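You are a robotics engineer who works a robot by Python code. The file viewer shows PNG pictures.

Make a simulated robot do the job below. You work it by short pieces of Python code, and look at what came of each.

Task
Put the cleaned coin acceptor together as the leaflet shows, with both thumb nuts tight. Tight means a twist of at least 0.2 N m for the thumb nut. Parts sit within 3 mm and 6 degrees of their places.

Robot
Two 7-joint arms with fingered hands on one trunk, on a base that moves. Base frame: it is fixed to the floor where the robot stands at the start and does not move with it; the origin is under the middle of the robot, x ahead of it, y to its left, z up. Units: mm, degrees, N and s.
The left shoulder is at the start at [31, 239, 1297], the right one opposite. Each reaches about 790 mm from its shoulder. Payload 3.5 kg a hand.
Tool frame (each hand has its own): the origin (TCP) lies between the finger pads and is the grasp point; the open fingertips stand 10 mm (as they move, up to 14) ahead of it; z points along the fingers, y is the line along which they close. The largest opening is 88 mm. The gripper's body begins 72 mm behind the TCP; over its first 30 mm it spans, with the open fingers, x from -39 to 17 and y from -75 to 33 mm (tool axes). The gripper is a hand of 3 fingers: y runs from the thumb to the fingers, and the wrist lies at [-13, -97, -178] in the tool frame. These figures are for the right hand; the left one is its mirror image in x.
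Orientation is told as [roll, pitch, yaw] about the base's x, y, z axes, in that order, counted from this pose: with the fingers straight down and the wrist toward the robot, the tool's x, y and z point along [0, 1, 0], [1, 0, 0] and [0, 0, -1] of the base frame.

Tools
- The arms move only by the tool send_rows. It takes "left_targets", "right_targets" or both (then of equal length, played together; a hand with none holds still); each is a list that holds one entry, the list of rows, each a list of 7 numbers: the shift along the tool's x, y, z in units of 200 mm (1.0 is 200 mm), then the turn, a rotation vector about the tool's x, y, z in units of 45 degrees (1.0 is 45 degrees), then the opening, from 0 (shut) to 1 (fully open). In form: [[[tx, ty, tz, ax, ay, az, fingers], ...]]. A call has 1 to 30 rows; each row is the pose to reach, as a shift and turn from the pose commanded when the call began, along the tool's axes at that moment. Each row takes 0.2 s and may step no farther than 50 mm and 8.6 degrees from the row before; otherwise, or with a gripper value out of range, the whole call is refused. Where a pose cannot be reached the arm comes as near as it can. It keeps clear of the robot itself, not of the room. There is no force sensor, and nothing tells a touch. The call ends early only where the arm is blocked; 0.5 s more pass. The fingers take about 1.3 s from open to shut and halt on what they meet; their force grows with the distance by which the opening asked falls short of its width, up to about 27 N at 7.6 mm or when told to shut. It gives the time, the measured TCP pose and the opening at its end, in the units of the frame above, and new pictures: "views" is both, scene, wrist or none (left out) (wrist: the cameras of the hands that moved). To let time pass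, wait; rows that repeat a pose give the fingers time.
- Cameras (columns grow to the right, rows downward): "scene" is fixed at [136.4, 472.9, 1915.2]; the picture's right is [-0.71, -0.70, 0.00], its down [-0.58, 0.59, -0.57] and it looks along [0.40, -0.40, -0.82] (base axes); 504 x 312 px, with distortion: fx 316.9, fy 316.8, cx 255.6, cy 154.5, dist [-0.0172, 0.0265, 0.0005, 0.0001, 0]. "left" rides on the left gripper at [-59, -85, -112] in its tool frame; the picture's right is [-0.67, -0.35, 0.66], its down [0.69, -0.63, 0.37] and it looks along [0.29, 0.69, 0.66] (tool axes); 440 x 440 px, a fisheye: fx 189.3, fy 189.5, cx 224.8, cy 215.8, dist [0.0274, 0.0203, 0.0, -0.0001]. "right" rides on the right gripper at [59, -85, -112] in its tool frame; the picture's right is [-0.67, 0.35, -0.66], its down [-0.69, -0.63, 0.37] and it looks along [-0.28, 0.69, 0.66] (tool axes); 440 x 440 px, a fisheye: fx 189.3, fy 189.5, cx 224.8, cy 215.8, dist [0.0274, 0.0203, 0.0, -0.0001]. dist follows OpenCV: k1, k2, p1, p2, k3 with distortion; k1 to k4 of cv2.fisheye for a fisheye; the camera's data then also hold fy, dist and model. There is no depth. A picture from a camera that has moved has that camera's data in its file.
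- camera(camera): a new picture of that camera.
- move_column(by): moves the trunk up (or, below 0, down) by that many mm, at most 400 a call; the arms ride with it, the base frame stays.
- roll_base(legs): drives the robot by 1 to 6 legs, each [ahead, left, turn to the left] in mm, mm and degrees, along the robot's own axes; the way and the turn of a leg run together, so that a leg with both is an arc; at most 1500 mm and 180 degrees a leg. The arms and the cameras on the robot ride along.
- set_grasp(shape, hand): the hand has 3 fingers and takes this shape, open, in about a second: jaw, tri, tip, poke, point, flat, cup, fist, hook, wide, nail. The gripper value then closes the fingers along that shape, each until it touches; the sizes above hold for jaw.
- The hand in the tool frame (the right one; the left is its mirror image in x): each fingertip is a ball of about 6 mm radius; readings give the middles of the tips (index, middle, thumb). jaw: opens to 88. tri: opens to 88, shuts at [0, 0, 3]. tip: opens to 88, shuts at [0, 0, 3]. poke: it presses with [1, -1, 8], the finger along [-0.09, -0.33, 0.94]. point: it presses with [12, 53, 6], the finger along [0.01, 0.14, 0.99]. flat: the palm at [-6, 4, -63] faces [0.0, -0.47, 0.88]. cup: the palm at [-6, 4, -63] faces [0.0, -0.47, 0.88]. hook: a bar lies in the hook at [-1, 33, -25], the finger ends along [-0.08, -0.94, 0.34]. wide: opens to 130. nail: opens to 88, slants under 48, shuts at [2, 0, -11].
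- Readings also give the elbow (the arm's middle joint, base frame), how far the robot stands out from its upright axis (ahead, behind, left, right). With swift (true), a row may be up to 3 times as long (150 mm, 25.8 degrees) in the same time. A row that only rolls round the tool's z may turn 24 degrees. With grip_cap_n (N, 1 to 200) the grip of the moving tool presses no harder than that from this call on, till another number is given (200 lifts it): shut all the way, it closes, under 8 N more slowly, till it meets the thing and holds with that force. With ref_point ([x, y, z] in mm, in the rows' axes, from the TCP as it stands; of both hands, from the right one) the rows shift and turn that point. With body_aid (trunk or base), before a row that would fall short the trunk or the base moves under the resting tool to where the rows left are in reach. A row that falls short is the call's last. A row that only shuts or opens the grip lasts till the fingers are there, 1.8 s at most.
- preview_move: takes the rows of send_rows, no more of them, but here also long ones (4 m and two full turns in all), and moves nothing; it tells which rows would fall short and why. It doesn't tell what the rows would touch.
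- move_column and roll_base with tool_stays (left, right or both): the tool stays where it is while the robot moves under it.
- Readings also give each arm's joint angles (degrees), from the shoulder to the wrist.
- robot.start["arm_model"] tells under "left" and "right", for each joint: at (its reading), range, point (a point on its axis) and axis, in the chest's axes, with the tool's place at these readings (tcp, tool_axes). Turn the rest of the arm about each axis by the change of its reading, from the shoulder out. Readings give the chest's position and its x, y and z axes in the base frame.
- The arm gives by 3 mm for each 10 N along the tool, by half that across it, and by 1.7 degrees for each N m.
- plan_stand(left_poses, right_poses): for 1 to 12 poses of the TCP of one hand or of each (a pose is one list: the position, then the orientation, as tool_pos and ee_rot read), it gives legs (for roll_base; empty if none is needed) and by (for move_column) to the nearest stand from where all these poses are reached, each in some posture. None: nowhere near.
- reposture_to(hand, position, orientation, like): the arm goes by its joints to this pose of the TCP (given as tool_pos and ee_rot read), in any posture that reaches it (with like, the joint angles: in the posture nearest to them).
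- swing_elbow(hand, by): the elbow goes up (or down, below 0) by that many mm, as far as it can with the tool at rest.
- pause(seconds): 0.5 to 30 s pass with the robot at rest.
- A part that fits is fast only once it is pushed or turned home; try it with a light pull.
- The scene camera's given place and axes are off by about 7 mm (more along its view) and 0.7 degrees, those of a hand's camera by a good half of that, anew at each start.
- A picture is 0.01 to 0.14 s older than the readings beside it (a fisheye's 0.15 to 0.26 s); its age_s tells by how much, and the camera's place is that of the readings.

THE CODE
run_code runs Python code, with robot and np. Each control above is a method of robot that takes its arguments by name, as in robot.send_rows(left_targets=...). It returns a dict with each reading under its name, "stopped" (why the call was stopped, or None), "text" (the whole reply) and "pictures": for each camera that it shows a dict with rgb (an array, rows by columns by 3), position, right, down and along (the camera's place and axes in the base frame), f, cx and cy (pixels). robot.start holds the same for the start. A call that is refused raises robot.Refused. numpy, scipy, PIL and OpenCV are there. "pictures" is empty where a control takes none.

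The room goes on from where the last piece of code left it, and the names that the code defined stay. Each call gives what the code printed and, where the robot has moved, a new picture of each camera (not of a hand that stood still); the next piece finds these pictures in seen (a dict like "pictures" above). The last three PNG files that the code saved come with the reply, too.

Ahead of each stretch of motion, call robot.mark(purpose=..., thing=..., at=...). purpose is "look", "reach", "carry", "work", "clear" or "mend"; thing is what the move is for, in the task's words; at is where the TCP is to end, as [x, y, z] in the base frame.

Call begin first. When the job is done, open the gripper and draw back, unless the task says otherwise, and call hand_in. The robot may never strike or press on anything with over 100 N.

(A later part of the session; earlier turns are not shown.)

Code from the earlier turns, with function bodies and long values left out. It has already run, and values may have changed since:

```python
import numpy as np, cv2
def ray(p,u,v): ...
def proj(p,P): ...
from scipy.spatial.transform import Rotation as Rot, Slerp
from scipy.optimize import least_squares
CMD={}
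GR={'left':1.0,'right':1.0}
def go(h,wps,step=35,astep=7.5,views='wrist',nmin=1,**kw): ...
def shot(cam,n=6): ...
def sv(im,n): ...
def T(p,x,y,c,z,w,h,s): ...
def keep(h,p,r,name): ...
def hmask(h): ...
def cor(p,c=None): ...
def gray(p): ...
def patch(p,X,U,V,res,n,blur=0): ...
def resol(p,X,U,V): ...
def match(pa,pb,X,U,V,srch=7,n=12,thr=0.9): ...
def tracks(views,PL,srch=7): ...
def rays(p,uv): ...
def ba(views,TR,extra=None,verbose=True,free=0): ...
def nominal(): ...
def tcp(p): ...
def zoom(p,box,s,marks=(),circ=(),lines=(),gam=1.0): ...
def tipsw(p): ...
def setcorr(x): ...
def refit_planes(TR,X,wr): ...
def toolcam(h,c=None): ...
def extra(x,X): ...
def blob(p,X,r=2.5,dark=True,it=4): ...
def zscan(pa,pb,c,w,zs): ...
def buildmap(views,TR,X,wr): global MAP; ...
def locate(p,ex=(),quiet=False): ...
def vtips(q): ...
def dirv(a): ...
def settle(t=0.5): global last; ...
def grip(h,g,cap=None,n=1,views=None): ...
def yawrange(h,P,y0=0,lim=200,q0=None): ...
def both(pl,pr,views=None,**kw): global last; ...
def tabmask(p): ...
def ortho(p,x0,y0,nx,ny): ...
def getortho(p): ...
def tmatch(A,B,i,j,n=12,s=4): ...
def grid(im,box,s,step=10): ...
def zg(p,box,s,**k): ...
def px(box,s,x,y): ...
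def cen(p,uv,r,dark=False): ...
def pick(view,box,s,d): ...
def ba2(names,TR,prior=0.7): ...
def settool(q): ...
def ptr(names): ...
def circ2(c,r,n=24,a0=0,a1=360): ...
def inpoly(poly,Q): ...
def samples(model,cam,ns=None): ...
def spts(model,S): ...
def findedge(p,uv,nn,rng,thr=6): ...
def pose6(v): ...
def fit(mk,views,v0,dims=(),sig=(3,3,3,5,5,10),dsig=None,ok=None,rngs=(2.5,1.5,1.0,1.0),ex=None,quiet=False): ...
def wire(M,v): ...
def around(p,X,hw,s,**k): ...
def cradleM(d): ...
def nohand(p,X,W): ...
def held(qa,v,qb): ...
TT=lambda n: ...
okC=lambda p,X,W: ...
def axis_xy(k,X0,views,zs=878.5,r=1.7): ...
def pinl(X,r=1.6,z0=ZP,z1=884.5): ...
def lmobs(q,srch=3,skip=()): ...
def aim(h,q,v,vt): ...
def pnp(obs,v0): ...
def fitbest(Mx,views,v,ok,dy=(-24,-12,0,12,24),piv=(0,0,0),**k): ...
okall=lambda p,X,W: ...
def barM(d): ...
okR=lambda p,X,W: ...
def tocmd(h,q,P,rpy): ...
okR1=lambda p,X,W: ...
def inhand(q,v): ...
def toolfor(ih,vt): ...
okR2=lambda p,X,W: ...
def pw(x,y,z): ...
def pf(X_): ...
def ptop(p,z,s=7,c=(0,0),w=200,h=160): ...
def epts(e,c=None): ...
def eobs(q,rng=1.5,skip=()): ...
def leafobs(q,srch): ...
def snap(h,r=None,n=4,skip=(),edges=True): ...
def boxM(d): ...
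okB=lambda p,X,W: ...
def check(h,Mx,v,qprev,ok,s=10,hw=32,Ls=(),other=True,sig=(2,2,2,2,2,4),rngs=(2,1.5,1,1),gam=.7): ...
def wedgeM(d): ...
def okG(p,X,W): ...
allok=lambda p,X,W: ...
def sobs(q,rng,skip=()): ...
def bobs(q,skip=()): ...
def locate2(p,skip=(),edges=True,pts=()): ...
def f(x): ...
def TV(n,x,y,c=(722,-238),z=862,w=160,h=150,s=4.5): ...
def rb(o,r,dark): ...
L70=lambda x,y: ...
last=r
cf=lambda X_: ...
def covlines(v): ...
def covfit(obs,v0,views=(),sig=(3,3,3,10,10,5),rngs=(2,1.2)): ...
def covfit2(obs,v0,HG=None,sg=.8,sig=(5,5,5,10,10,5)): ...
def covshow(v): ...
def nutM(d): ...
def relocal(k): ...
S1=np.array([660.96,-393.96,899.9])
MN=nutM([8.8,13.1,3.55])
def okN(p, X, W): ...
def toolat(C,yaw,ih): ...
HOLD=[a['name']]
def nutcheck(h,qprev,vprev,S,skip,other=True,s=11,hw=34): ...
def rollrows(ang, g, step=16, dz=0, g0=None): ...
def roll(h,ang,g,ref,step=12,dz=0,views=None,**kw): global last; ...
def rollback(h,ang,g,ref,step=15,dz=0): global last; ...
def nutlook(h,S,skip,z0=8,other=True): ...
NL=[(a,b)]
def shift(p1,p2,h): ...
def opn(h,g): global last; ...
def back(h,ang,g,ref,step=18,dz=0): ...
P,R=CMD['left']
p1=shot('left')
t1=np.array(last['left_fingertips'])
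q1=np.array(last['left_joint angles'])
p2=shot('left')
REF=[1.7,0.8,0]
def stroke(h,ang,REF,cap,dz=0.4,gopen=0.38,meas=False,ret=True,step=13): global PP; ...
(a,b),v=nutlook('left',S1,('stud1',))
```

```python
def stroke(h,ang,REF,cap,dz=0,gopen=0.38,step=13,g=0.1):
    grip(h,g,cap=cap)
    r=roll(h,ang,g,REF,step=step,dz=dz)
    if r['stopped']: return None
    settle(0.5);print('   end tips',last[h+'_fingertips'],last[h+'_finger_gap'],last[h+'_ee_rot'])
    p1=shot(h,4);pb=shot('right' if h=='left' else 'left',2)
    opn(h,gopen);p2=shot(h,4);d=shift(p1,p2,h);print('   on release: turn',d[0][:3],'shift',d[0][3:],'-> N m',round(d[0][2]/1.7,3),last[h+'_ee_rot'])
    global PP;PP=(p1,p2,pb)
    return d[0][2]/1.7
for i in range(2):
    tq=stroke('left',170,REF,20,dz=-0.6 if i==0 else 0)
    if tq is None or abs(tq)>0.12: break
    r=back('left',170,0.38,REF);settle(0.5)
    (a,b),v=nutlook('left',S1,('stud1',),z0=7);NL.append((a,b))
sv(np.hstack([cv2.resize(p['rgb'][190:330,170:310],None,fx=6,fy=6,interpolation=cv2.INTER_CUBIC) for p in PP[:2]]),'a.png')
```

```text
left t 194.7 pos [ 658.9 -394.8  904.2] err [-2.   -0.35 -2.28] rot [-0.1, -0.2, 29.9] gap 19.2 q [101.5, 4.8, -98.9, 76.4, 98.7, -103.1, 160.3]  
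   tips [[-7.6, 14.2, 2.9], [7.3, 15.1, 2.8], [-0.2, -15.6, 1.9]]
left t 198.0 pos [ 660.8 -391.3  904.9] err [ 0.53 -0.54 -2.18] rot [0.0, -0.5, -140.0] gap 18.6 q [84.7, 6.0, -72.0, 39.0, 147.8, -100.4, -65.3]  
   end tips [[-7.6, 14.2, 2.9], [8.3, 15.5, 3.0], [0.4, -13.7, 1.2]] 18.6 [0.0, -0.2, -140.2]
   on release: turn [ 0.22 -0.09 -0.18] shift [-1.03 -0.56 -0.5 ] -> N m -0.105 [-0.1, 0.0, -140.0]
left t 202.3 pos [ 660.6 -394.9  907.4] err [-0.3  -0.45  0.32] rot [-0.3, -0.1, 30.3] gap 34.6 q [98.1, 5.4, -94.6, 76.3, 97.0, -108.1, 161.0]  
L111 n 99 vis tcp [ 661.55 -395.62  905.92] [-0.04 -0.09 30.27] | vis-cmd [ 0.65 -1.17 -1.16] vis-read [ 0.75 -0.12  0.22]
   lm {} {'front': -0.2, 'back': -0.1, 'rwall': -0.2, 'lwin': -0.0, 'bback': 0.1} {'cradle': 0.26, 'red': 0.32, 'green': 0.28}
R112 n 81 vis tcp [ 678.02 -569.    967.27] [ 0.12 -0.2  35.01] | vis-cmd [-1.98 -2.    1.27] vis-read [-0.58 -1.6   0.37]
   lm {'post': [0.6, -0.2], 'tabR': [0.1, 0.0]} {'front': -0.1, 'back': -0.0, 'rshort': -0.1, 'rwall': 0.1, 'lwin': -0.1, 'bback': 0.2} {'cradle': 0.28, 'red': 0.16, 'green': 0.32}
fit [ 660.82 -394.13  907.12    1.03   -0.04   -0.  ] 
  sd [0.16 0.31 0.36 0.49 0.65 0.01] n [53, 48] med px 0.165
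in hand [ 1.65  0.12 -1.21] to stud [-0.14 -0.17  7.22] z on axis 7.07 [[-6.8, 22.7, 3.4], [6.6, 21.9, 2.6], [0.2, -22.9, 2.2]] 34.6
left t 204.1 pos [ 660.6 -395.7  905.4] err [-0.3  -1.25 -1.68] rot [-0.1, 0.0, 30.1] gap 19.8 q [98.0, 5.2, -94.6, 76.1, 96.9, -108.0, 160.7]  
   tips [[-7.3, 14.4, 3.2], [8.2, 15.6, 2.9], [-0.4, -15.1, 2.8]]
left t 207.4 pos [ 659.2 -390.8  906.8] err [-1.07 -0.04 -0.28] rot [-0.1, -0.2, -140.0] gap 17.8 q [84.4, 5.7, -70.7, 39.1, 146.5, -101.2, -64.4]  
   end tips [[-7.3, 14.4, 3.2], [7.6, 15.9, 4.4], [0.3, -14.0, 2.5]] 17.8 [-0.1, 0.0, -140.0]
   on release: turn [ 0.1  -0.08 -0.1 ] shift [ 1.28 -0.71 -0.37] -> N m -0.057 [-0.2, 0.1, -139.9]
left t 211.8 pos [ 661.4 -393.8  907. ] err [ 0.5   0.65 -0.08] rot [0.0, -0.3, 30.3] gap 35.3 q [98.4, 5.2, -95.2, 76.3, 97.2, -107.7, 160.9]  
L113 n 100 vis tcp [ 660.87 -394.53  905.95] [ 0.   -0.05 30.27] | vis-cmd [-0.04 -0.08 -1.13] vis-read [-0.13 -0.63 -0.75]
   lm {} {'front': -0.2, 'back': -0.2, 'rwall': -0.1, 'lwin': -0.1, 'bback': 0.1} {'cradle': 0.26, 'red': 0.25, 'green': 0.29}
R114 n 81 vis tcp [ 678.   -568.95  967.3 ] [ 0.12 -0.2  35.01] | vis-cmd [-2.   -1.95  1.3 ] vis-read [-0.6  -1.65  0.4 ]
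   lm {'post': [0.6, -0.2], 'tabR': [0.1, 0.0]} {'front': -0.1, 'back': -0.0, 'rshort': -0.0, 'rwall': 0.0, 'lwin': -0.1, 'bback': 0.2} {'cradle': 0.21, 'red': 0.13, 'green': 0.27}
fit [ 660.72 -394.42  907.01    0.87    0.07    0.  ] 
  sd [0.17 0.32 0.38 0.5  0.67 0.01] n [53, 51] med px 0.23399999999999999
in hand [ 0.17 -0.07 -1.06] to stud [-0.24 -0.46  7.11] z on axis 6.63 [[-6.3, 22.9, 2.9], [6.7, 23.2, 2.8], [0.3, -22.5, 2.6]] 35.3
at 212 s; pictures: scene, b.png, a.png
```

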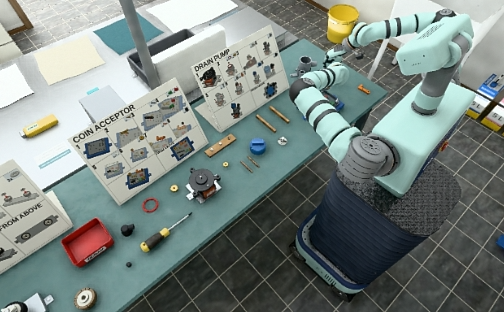

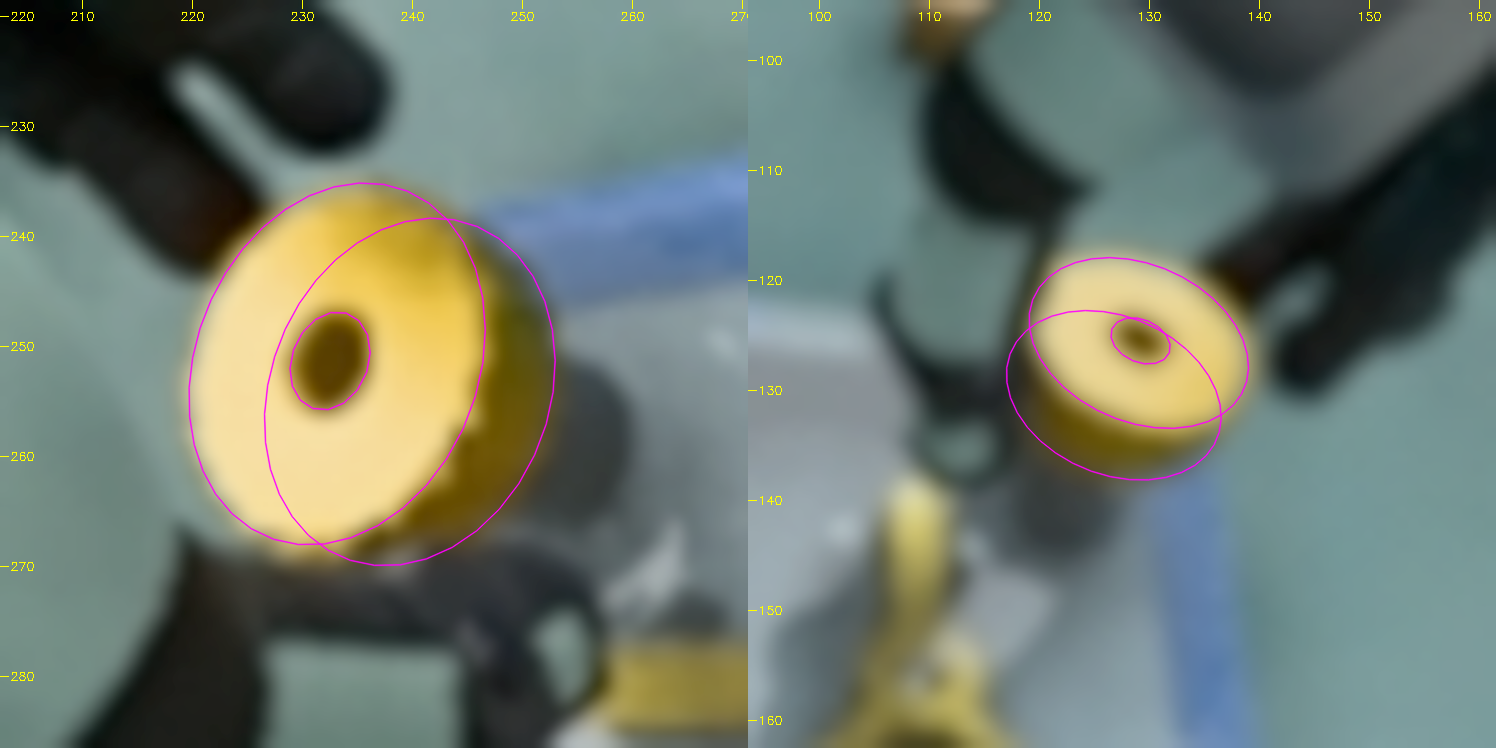

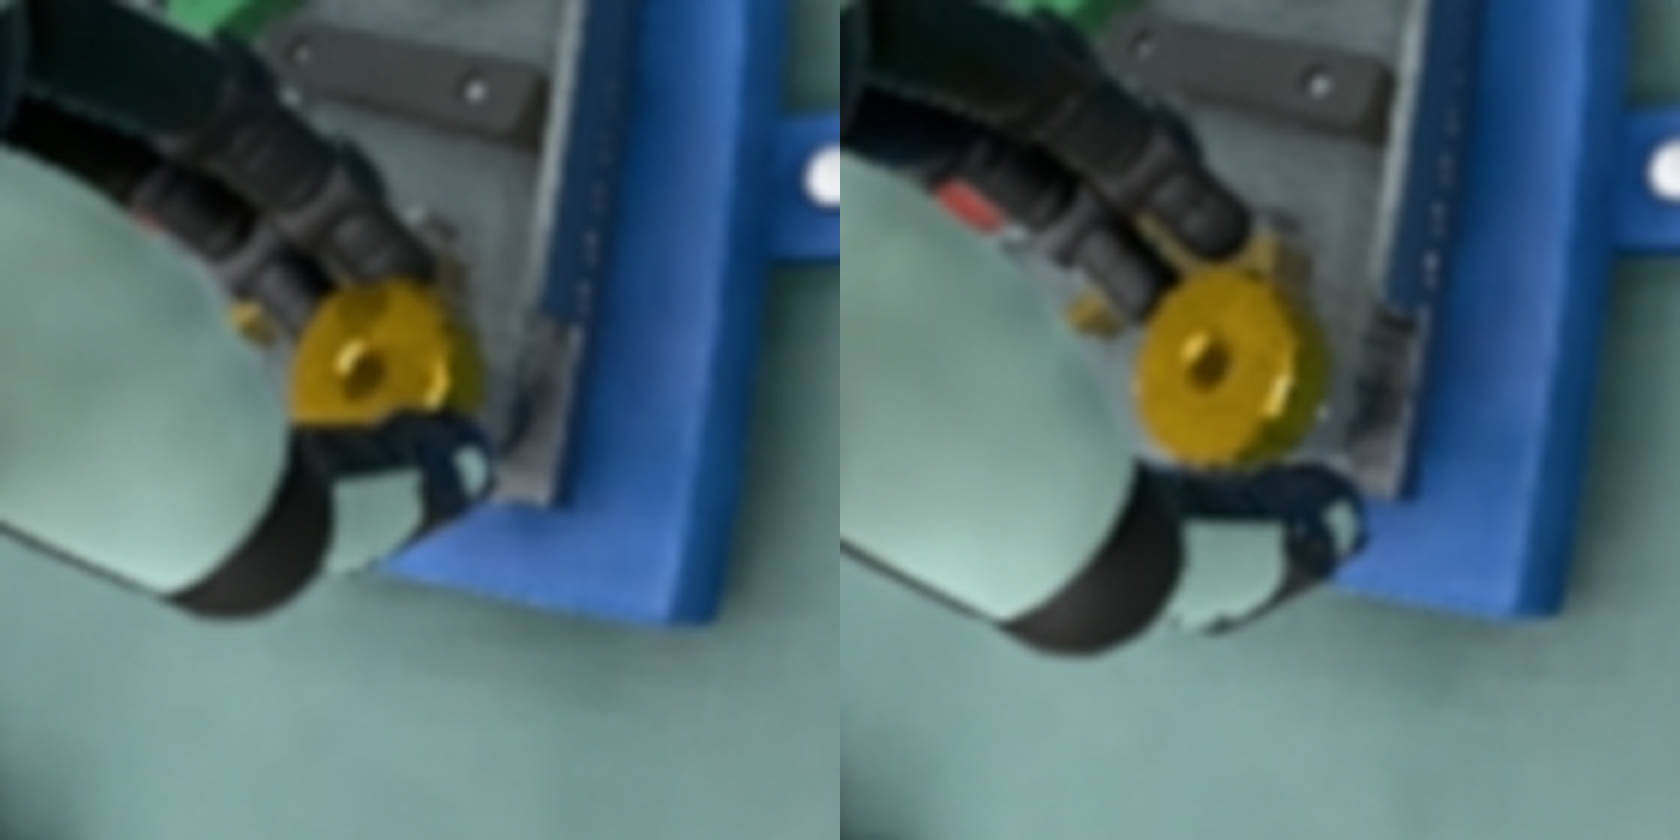

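```python
for i in range(2):
    tq=stroke('left',170,REF,20,dz=0.2)
    if tq is None or tq>0.08: break
    r=back('left',170,0.38,REF);settle(0.5)
    (a,b),v=nutlook('left',S1,('stud1',),z0=6);NL.append((a,b))
sv(np.hstack([cv2.resize(p['rgb'][190:330,170:310],None,fx=6,fy=6,interpolation=cv2.INTER_CUBIC) for p in PP[:2]]),'a.png')
```

```text
left t 213.6 pos [ 659.  -393.2  906.2] err [-1.9   1.25 -0.88] rot [0.0, 0.0, 30.3] gap 19.8 q [98.3, 5.3, -95.1, 76.3, 97.2, -107.6, 160.8]  
   tips [[-6.5, 13.8, 2.8], [6.9, 14.1, 3.6], [-2.0, -14.8, 1.7]]
left t 217.2 pos [ 658.6 -389.3  906.3] err [-1.67  1.46 -0.58] rot [0.0, 0.1, -140.0] gap 18.3 q [84.4, 6.3, -70.6, 40.2, 146.0, -100.9, -63.9]  
   end tips [[-7.5, 14.6, 3.0], [6.8, 16.6, 2.9], [0.1, -13.8, 2.0]] 18.6 [0.0, 0.0, -140.0]
   on release: turn [ 0.06 -0.01 -0.01] shift [ 0.11 -0.46 -0.17] -> N m -0.008 [-0.1, 0.1, -140.0]
left t 221.6 pos [ 659.9 -394.3  906.8] err [-1.    0.15 -0.08] rot [-0.4, 0.0, 29.9] gap 32.7 q [101.5, 5.2, -98.8, 76.9, 98.6, -103.0, 160.4]  
L115 n 101 vis tcp [ 660.73 -394.44  905.86] [-0.22 -0.12 29.9 ] | vis-cmd [-0.17  0.01 -1.02] vis-read [ 0.93 -0.24 -0.94]
   lm {} {'front': -0.2, 'back': -0.2, 'rwall': -0.1, 'lwin': -0.1, 'bback': 0.1} {'cradle': 0.25, 'red': 0.27, 'green': 0.25}
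R116 n 80 vis tcp [ 678.12 -568.71  967.34] [ 0.12 -0.19 35.03] | vis-cmd [-1.88 -1.71  1.34] vis-read [-0.38 -1.41  0.44]
   lm {'post': [0.4, 0.0], 'tabR': [0.1, -0.0]} {'front': -0.1, 'back': -0.0, 'rshort': -0.0, 'rwall': 0.0, 'lwin': -0.1, 'bback': 0.2} {'cradle': 0.27, 'red': 0.27, 'green': 0.33}
fit [ 660.73 -394.47  906.51    0.29   -0.27   -0.  ] 
  sd [0.15 0.29 0.36 0.51 0.65 0.01] n [56, 54] med px 0.198
in hand [-0.03 -0.01 -0.65] to stud [-0.23 -0.51  6.61] z on axis 6.08 [[-8.0, 22.3, 3.2], [6.9, 22.9, 3.4], [0.6, -23.5, 3.2]] 32.7
left t 223.2 pos [ 659.4 -396.   904.3] err [-1.5  -1.55 -2.58] rot [-0.2, 0.0, 29.7] gap 18.8 q [101.4, 5.0, -98.8, 76.8, 98.6, -103.0, 160.3]  
   tips [[-6.6, 14.4, 2.7], [7.0, 14.9, 2.5], [-0.4, -14.6, 2.7]]
left t 226.7 pos [ 660.2 -391.4  905.9] err [-0.07 -0.64 -0.78] rot [0.1, -0.3, -140.0] gap 17.9 q [84.9, 6.5, -72.3, 40.2, 147.6, -99.9, -64.8]  
   end tips [[-7.4, 14.0, 3.5], [8.1, 15.8, 3.0], [0.0, -14.2, 1.9]] 18.4 [0.1, -0.2, -139.9]
   on release: turn [ 0.04  0.01 -0.01] shift [ 0.18  0.09 -0.01] -> N m -0.005 [0.1, -0.2, -140.0]
left t 231.0 pos [ 661.  -394.3  906.7] err [0.1  0.15 0.02] rot [-0.3, 0.1, 30.1] gap 33.6 q [97.8, 5.6, -94.6, 76.6, 96.6, -107.8, 160.8]  
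L117 n 102 vis tcp [ 661.05 -394.64  905.76] [-0.14  0.08 30.03] | vis-cmd [ 0.14 -0.19 -0.92] vis-read [ 0.35  0.16 -0.84]
   lm {} {'front': -0.2, 'back': -0.2, 'rwall': -0.1, 'lwin': -0.1, 'bback': 0.1} {'cradle': 0.3, 'red': 0.25, 'green': 0.26}
R118 n 81 vis tcp [ 677.99 -569.03  967.18] [ 0.12 -0.22 35.  ] | vis-cmd [-2.01 -2.03  1.18] vis-read [-0.51 -1.63  0.28]
   lm {'post': [0.4, 0.0], 'tabR': [0.1, 0.1]} {'front': -0.1, 'back': -0.0, 'rshort': -0.0, 'rwall': 0.0, 'lwin': -0.1, 'bback': 0.2} {'cradle': 0.26, 'red': 0.19, 'green': 0.24}
fit [ 660.65 -393.86  905.51    0.32   -0.63    0.  ] 
  sd [0.17 0.32 0.39 0.5  0.68 0.01] n [52, 49] med px 0.207
in hand [0.87 0.05 0.25] to stud [-0.31  0.1   5.61] z on axis 5.63 [[-8.3, 23.1, 3.6], [6.1, 22.2, 3.1], [0.2, -22.8, 2.4]] 33.6
at 231 s; pictures: scene, b.png, a.png
```

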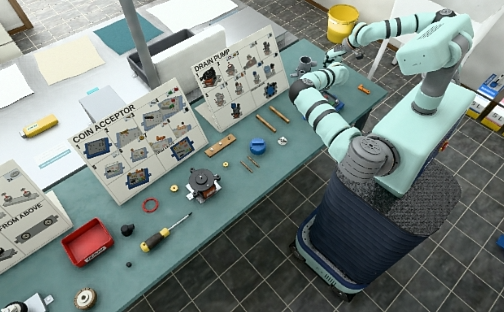

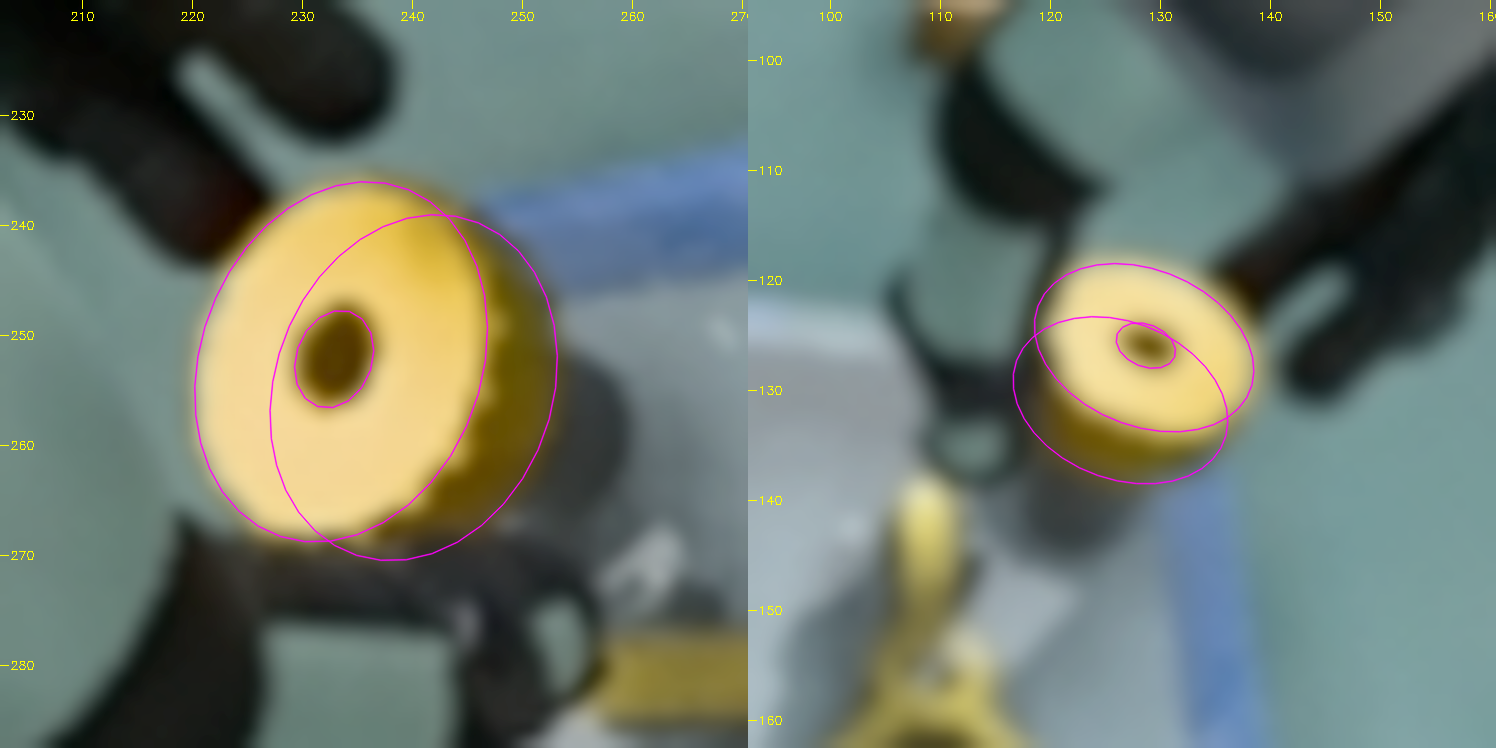

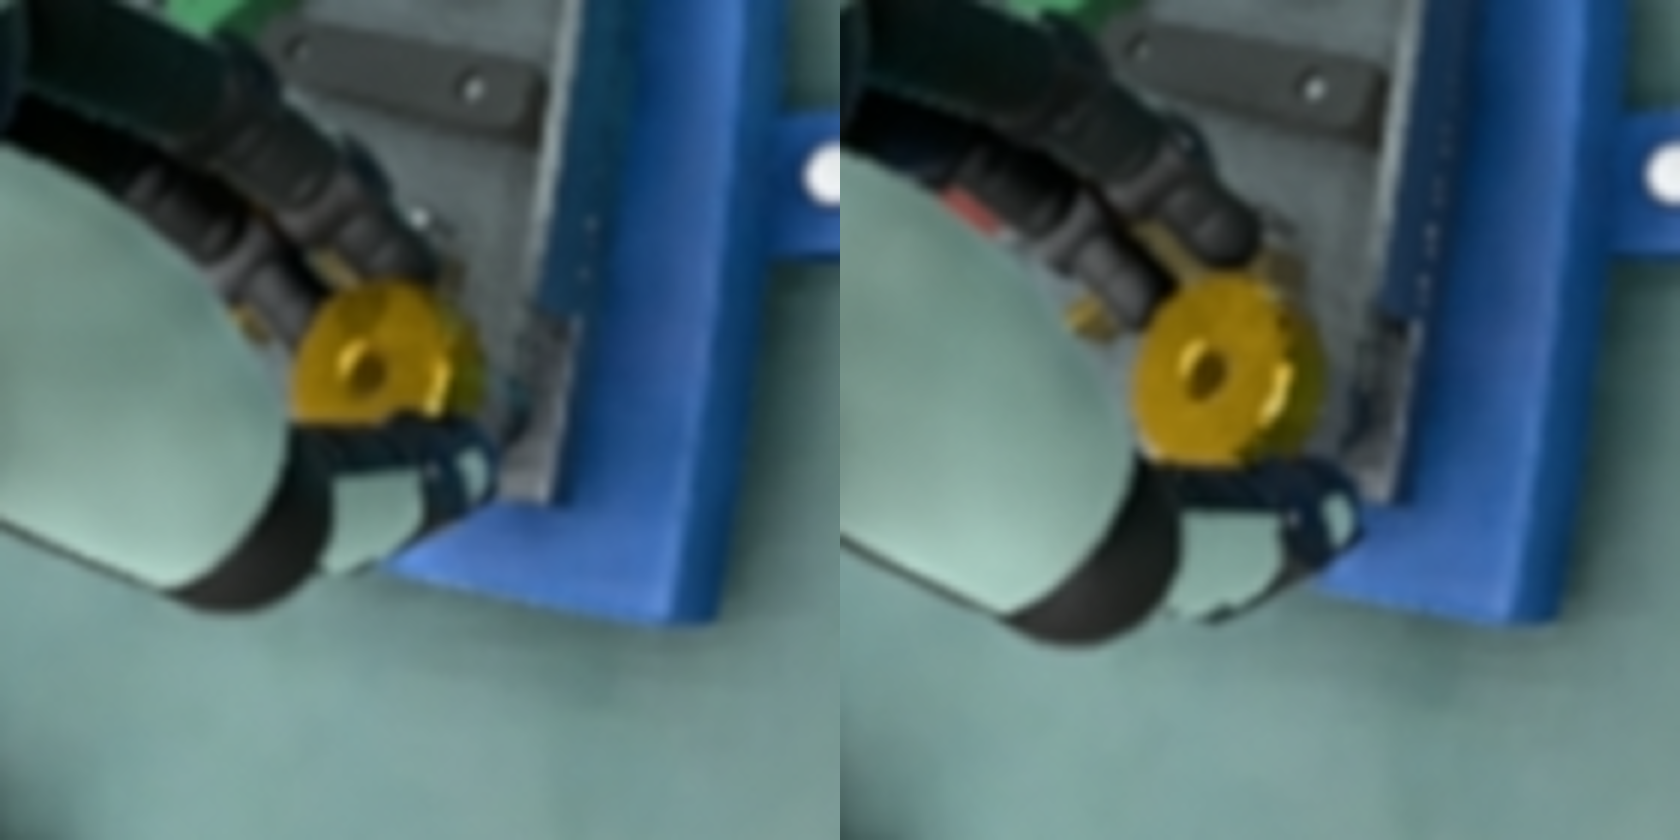

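```python
for i in range(2):
    tq=stroke('left',170,REF,20,dz=0.5)
    if tq is None or tq>0.08: break
    r=back('left',170,0.38,REF);settle(0.5)
    (a,b),v=nutlook('left',S1,('stud1',),z0=5);NL.append((a,b))
sv(np.hstack([cv2.resize(p['rgb'][190:330,170:310],None,fx=6,fy=6,interpolation=cv2.INTER_CUBIC) for p in PP[:2]]),'a.png')
```

```text
left t 232.6 pos [ 658.2 -394.7  905.1] err [-2.7  -0.25 -1.58] rot [-0.1, 0.2, 29.9] gap 20.1 q [97.8, 5.5, -94.6, 76.6, 96.6, -107.8, 160.6]  
   tips [[-6.9, 14.8, 2.2], [7.7, 15.5, 2.6], [1.2, -15.2, 2.8]]
left t 236.0 pos [ 661.1 -395.5  906. ] err [ 0.83 -4.74 -0.18] rot [0.3, -0.4, -140.0] gap 18.7 q [84.3, 5.9, -70.6, 39.4, 146.3, -100.5, -64.9]  
   end tips [[-6.9, 16.3, 3.4], [7.9, 13.9, 2.7], [-1.1, -15.4, 1.6]] 18.7 [0.3, -0.4, -140.0]
   on release: turn [ 0.53 -0.28  0.12] shift [-2.13 -0.75  0.95] -> N m 0.069 [0.1, 0.3, -140.2]
left t 240.5 pos [ 661.8 -394.5  904.5] err [ 0.9  -0.05 -1.68] rot [-0.2, 0.0, 30.0] gap 34.9 q [98.2, 5.3, -95.1, 76.3, 96.8, -107.2, 160.5]  
L119 n 99 vis tcp [ 661.41 -395.07  904.96] [ 0.02 -0.06 29.94] | vis-cmd [ 0.51 -0.63 -1.22] vis-read [-0.19 -0.17  0.46]
   lm {} {'front': -0.2, 'back': -0.2, 'rwall': -0.1, 'lwin': -0.1, 'bback': 0.1} {'cradle': 0.27, 'red': 0.28, 'green': 0.26}
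R120 n 81 vis tcp [ 678.03 -569.05  967.25] [ 0.13 -0.21 35.  ] | vis-cmd [-1.97 -2.05  1.25] vis-read [-0.57 -1.05 -0.35]
   lm {'post': [0.5, 0.1], 'tabR': [0.1, 0.1]} {'front': -0.1, 'back': -0.0, 'rshort': -0.1, 'rwall': 0.1, 'lwin': -0.1, 'bback': 0.2} {'cradle': 0.3, 'red': 0.18, 'green': 0.3}
fit [ 660.67 -394.43  905.75    0.23   -1.16   -0.  ] 
  sd [0.16 0.29 0.36 0.48 0.65 0.01] n [54, 49] med px 0.183
in hand [ 0.93 -0.32 -0.79] to stud [-0.29 -0.47  5.85] z on axis 5.3 [[-7.7, 22.6, 3.3], [8.0, 23.1, 2.5], [-0.1, -23.7, 1.7]] 34.9
left t 242.2 pos [ 660.2 -395.3  904.1] err [-0.7  -0.85 -2.08] rot [0.0, 0.0, 29.9] gap 18.4 q [98.2, 5.2, -95.1, 76.2, 96.8, -107.3, 160.3]  
   tips [[-7.0, 12.6, 3.3], [8.4, 15.8, 2.3], [0.6, -15.5, 1.6]]
left t 245.7 pos [ 655.3 -393.3  904.3] err [-4.97 -2.54 -1.38] rot [0.2, -0.5, -139.9] gap 10.5 q [84.2, 5.8, -70.9, 39.8, 146.4, -100.3, -64.5]  
   end tips [[-7.0, 11.2, 2.2], [8.6, 11.0, 1.7], [-11.4, 6.0, -5.1]] 10.8 [0.2, -0.2, -139.9]
   on release: turn [ 0.2  -0.31  0.07] shift [-0.25 -6.4  -0.4 ] -> N m 0.043 [-0.2, -0.1, -140.1]
left t 251.7 pos [ 660.2 -394.9  903.6] err [-0.7  -0.45 -2.08] rot [-0.1, -0.1, 30.3] gap 33.5 q [98.0, 5.2, -94.9, 76.2, 96.9, -107.9, 161.0]  
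L121 n 100 vis tcp [ 660.66 -394.93  903.82] [-0.02 -0.03 30.31] | vis-cmd [-0.24 -0.48 -1.86] vis-read [0.16 0.27 0.02]
   lm {} {'front': -0.2, 'back': -0.1, 'rwall': -0.2, 'lwin': -0.0, 'bback': 0.1} {'cradle': 0.25, 'red': 0.27, 'green': 0.43}
R122 n 81 vis tcp [ 677.8  -569.24  967.19] [ 0.11  0.25 35.01] | vis-cmd [-2.2  -2.24  1.19] vis-read [-0.8  -0.94 -0.81]
   lm {'post': [0.4, 0.1], 'tabR': [0.1, 0.1]} {'front': -0.1, 'back': -0.0, 'rshort': 0.0, 'rwall': 0.1, 'lwin': -0.1, 'bback': 0.1} {'cradle': 0.18, 'red': 0.2, 'green': 0.25}
fit [ 660.48 -395.15  906.4     0.12    0.48   -0.  ] 
  sd [0.16 0.31 0.38 0.49 0.64 0.01] n [53, 52] med px 0.21
in hand [-0.11 -0.27 -2.58] to stud [-0.48 -1.19  6.5 ] z on axis 5.08 [[-7.1, 23.6, 2.6], [6.7, 21.0, 2.6], [-0.1, -22.8, 2.1]] 33.5
at 252 s; pictures: scene, b.png, a.png
```

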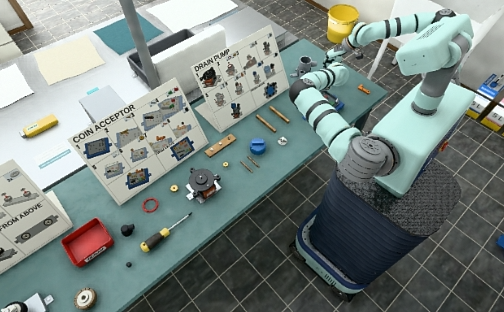

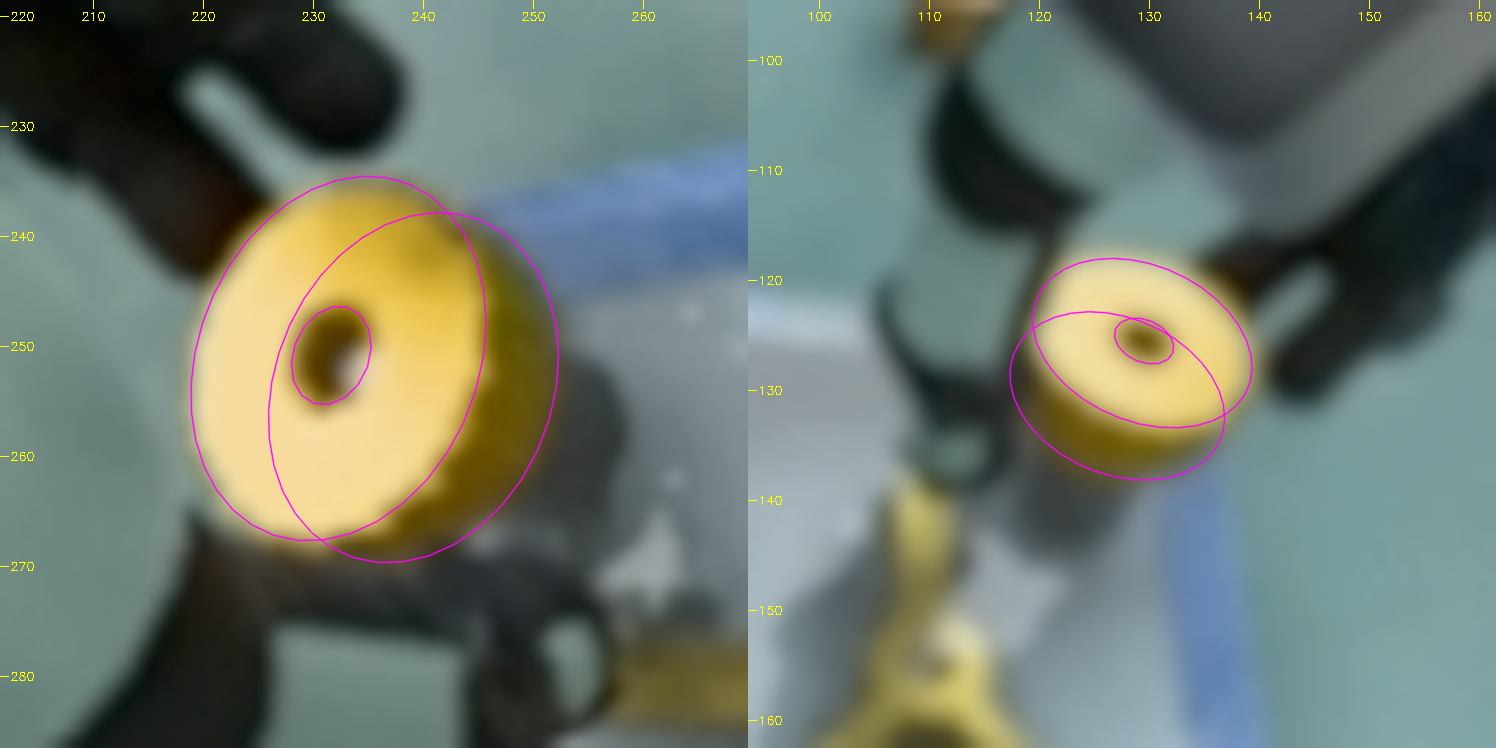

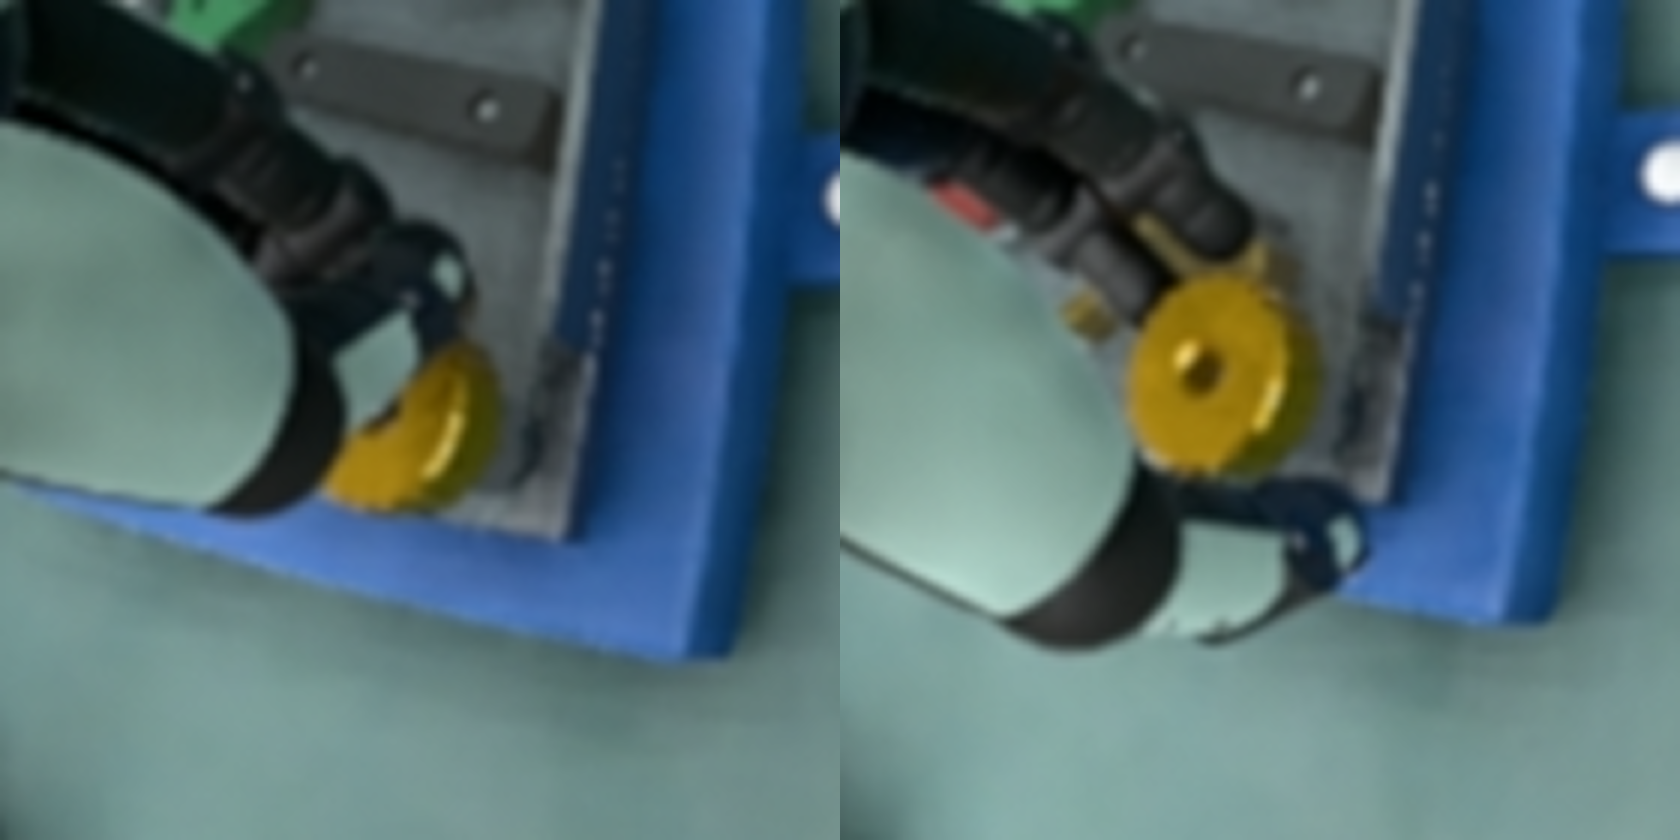

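```python
a0=a
grip('left',0.0,cap=200);settle(0.5)
a1=snap('left',skip=('stud1',));print(last['left_fingertips'],last['left_finger_gap'])
r=roll('left',15,0.0,[1.0,0.8,0],step=5);settle(0.5)
a2=snap('left',skip=('stud1',));print(last['left_fingertips'],last['left_finger_gap'],last['left_ee_rot'])
def dev(q): 
    P,R=q['cmd'];return (R.T@(q['TP']-P)).round(2),np.degrees(Rot.from_matrix(R.T@q['TR']).as_rotvec()).round(2)
for q in (a0,a1,a2): print(dev(q))
sv(np.hstack([cv2.resize(p['rgb'][205:305,185:285],None,fx=6,fy=6,interpolation=cv2.INTER_CUBIC) for p in (a0,a1,a2)]),'a.png')
```

```text
left t 253.3 pos [ 660.1 -395.6  904.3] err [-0.8  -1.15 -1.38] rot [0.0, 0.1, 30.2] gap 19.7 q [98.0, 5.1, -94.9, 76.1, 96.9, -107.8, 160.9]  
   tips [[-7.9, 13.6, 2.1], [7.7, 16.1, 3.3], [0.1, -15.1, 1.8]]
L123 n 99 vis tcp [ 660.6  -395.88  904.07] [-0.03  0.02 30.28] | vis-cmd [-0.3  -1.43 -1.6 ] vis-read [ 0.2   0.22 -0.33]
   lm {} {'back': -0.2, 'rwall': -0.1, 'lwin': -0.2, 'bback': 0.0} {'cradle': 0.4, 'red': 0.24}
[[-6.6, 13.8, 1.9], [9.9, 15.0, 2.8], [1.1, -14.7, 2.0]] 16.3
left t 254.9 pos [ 657.6 -393.   905.1] err [-2.98  1.36 -0.58] rot [0.1, 0.0, 15.3] gap 15.0 q [95.9, 9.9, -93.8, 83.7, 86.3, -100.9, 147.9]  
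L124 n 98 vis tcp [ 659.56 -394.46  903.96] [ 0.19 -0.04 15.45] | vis-cmd [-1.03 -0.1  -1.72] vis-read [ 1.96 -1.36 -1.14]
   lm {} {'front': -0.3, 'back': -0.2, 'rwall': -0.2, 'lwin': -0.1, 'bback': 0.2} {'cradle': 0.32, 'red': 0.14, 'green': 0.34}
[[-7.3, 14.4, 2.3], [8.8, 13.1, 2.5], [-2.7, -14.4, 2.5]] 14.8 [0.1, 0.0, 15.4]
(array([-0.29, -0.45,  1.86]), array([-0.03, -0.02, -0.31]))
(array([-1.09, -0.98,  1.6 ]), array([ 0.02, -0.03, -0.28]))
(array([ 0.17, -1.02,  1.72]), array([-0.04,  0.19, -0.45]))
at 255 s; pictures: scene, left, a.png
```

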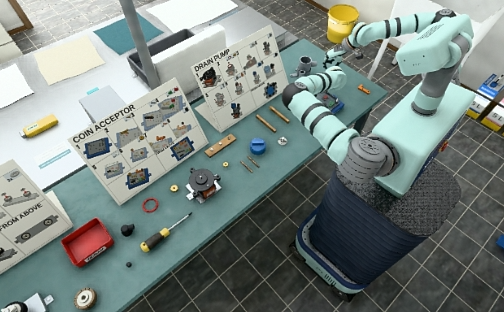

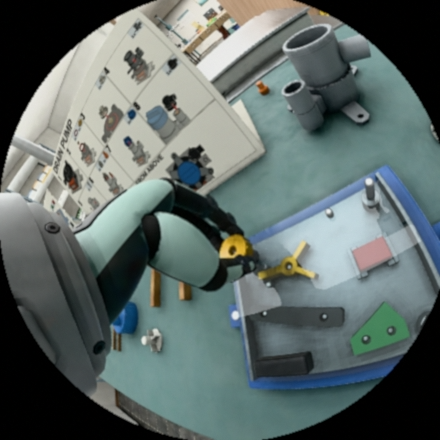

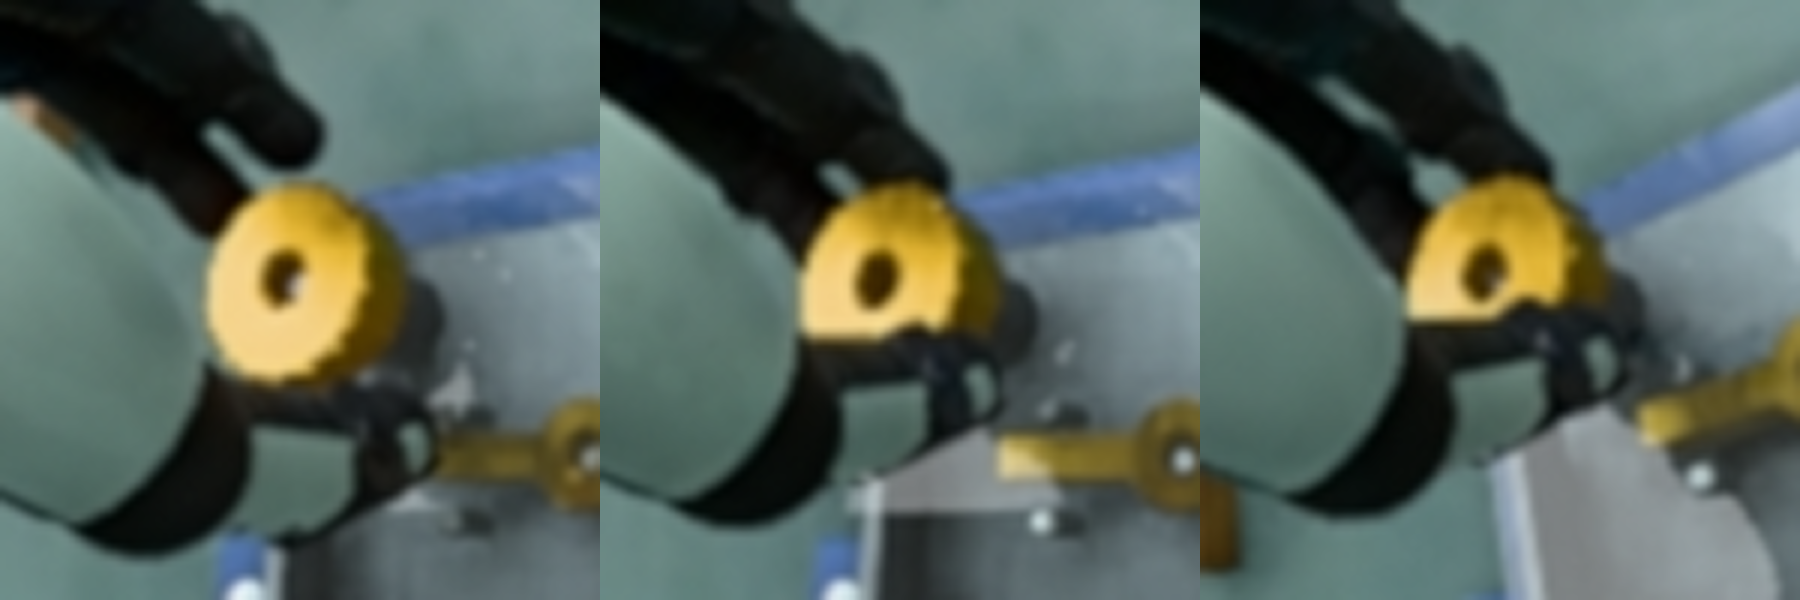

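```python
r=roll('left',9,0.0,[0,-17,0],step=3);settle(0.5)
a3=snap('left',skip=('stud1',));print(last['left_fingertips'],last['left_finger_gap'],last['left_ee_rot'])
for q in (a1,a2,a3): print(dev(q),'nut in hand',(q['TR'].T@(S1+[0,0,5]-q['TP'])).round(1))
def unwrap(p,C,r0=9,r1=16,dz=0):
    t=np.radians(np.arange(0,360,0.5));rr=np.arange(r0,r1,0.1);X=np.stack([C[0]+rr[:,None]*np.cos(t),C[1]+rr[:,None]*np.sin(t),np.full((len(rr),len(t)),C[2]+dz)],-1)
    uv=proj(p,X.reshape(-1,3)).reshape(len(rr),len(t),2).astype(np.float32);return cv2.resize(cv2.remap(p['rgb'],uv[...,0],uv[...,1],cv2.INTER_CUBIC),None,fx=2.4,fy=1.5)
sv(np.hstack([cv2.resize(p['rgb'][205:305,185:285],None,fx=6,fy=6,interpolation=cv2.INTER_CUBIC) for p in (a1,a2,a3)]),'a.png')
sv(np.vstack([unwrap(p,S1+[0,0,5.1]) for p in (NL[-3][0],NL[-2][0],a0,a1,a2,a3)]),'b.png')
```

```text
left t 256.5 pos [ 659.7 -396.1  904.3] err [-1.37  0.88 -1.38] rot [0.1, -0.2, 6.4] gap 14.9 q [94.7, 12.4, -93.1, 86.7, 80.2, -95.7, 139.0]  
L125 n 84 vis tcp [ 660.49 -397.46  903.92] [ 0.12 -0.16  6.52] | vis-cmd [-0.58 -0.49 -1.76] vis-read [ 0.69 -1.06 -0.28]
   lm {} {'front': -0.0, 'back': -0.1, 'rwall': -0.1, 'lwin': -0.2, 'bback': -0.0, 'bleft': 0.1} {'cradle': 0.23, 'red': 0.24, 'green': 0.24}
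[[-8.1, 11.5, 3.4], [9.3, 13.7, 2.7], [-1.7, -14.2, 2.0]] 15.4 [0.1, -0.2, 6.4]
(array([-1.09, -0.98,  1.6 ]), array([ 0.02, -0.03, -0.28])) nut in hand [ 1.5  1.3 -0.8]
(array([ 0.17, -1.02,  1.72]), array([-0.04,  0.19, -0.45])) nut in hand [ 0.1  1.5 -0.9]
(array([-0.42, -0.63,  1.76]), array([-0.16,  0.12, -0.52])) nut in hand [ 3.4  0.9 -1. ]
at 257 s; pictures: scene, left, a.png, b.png
```

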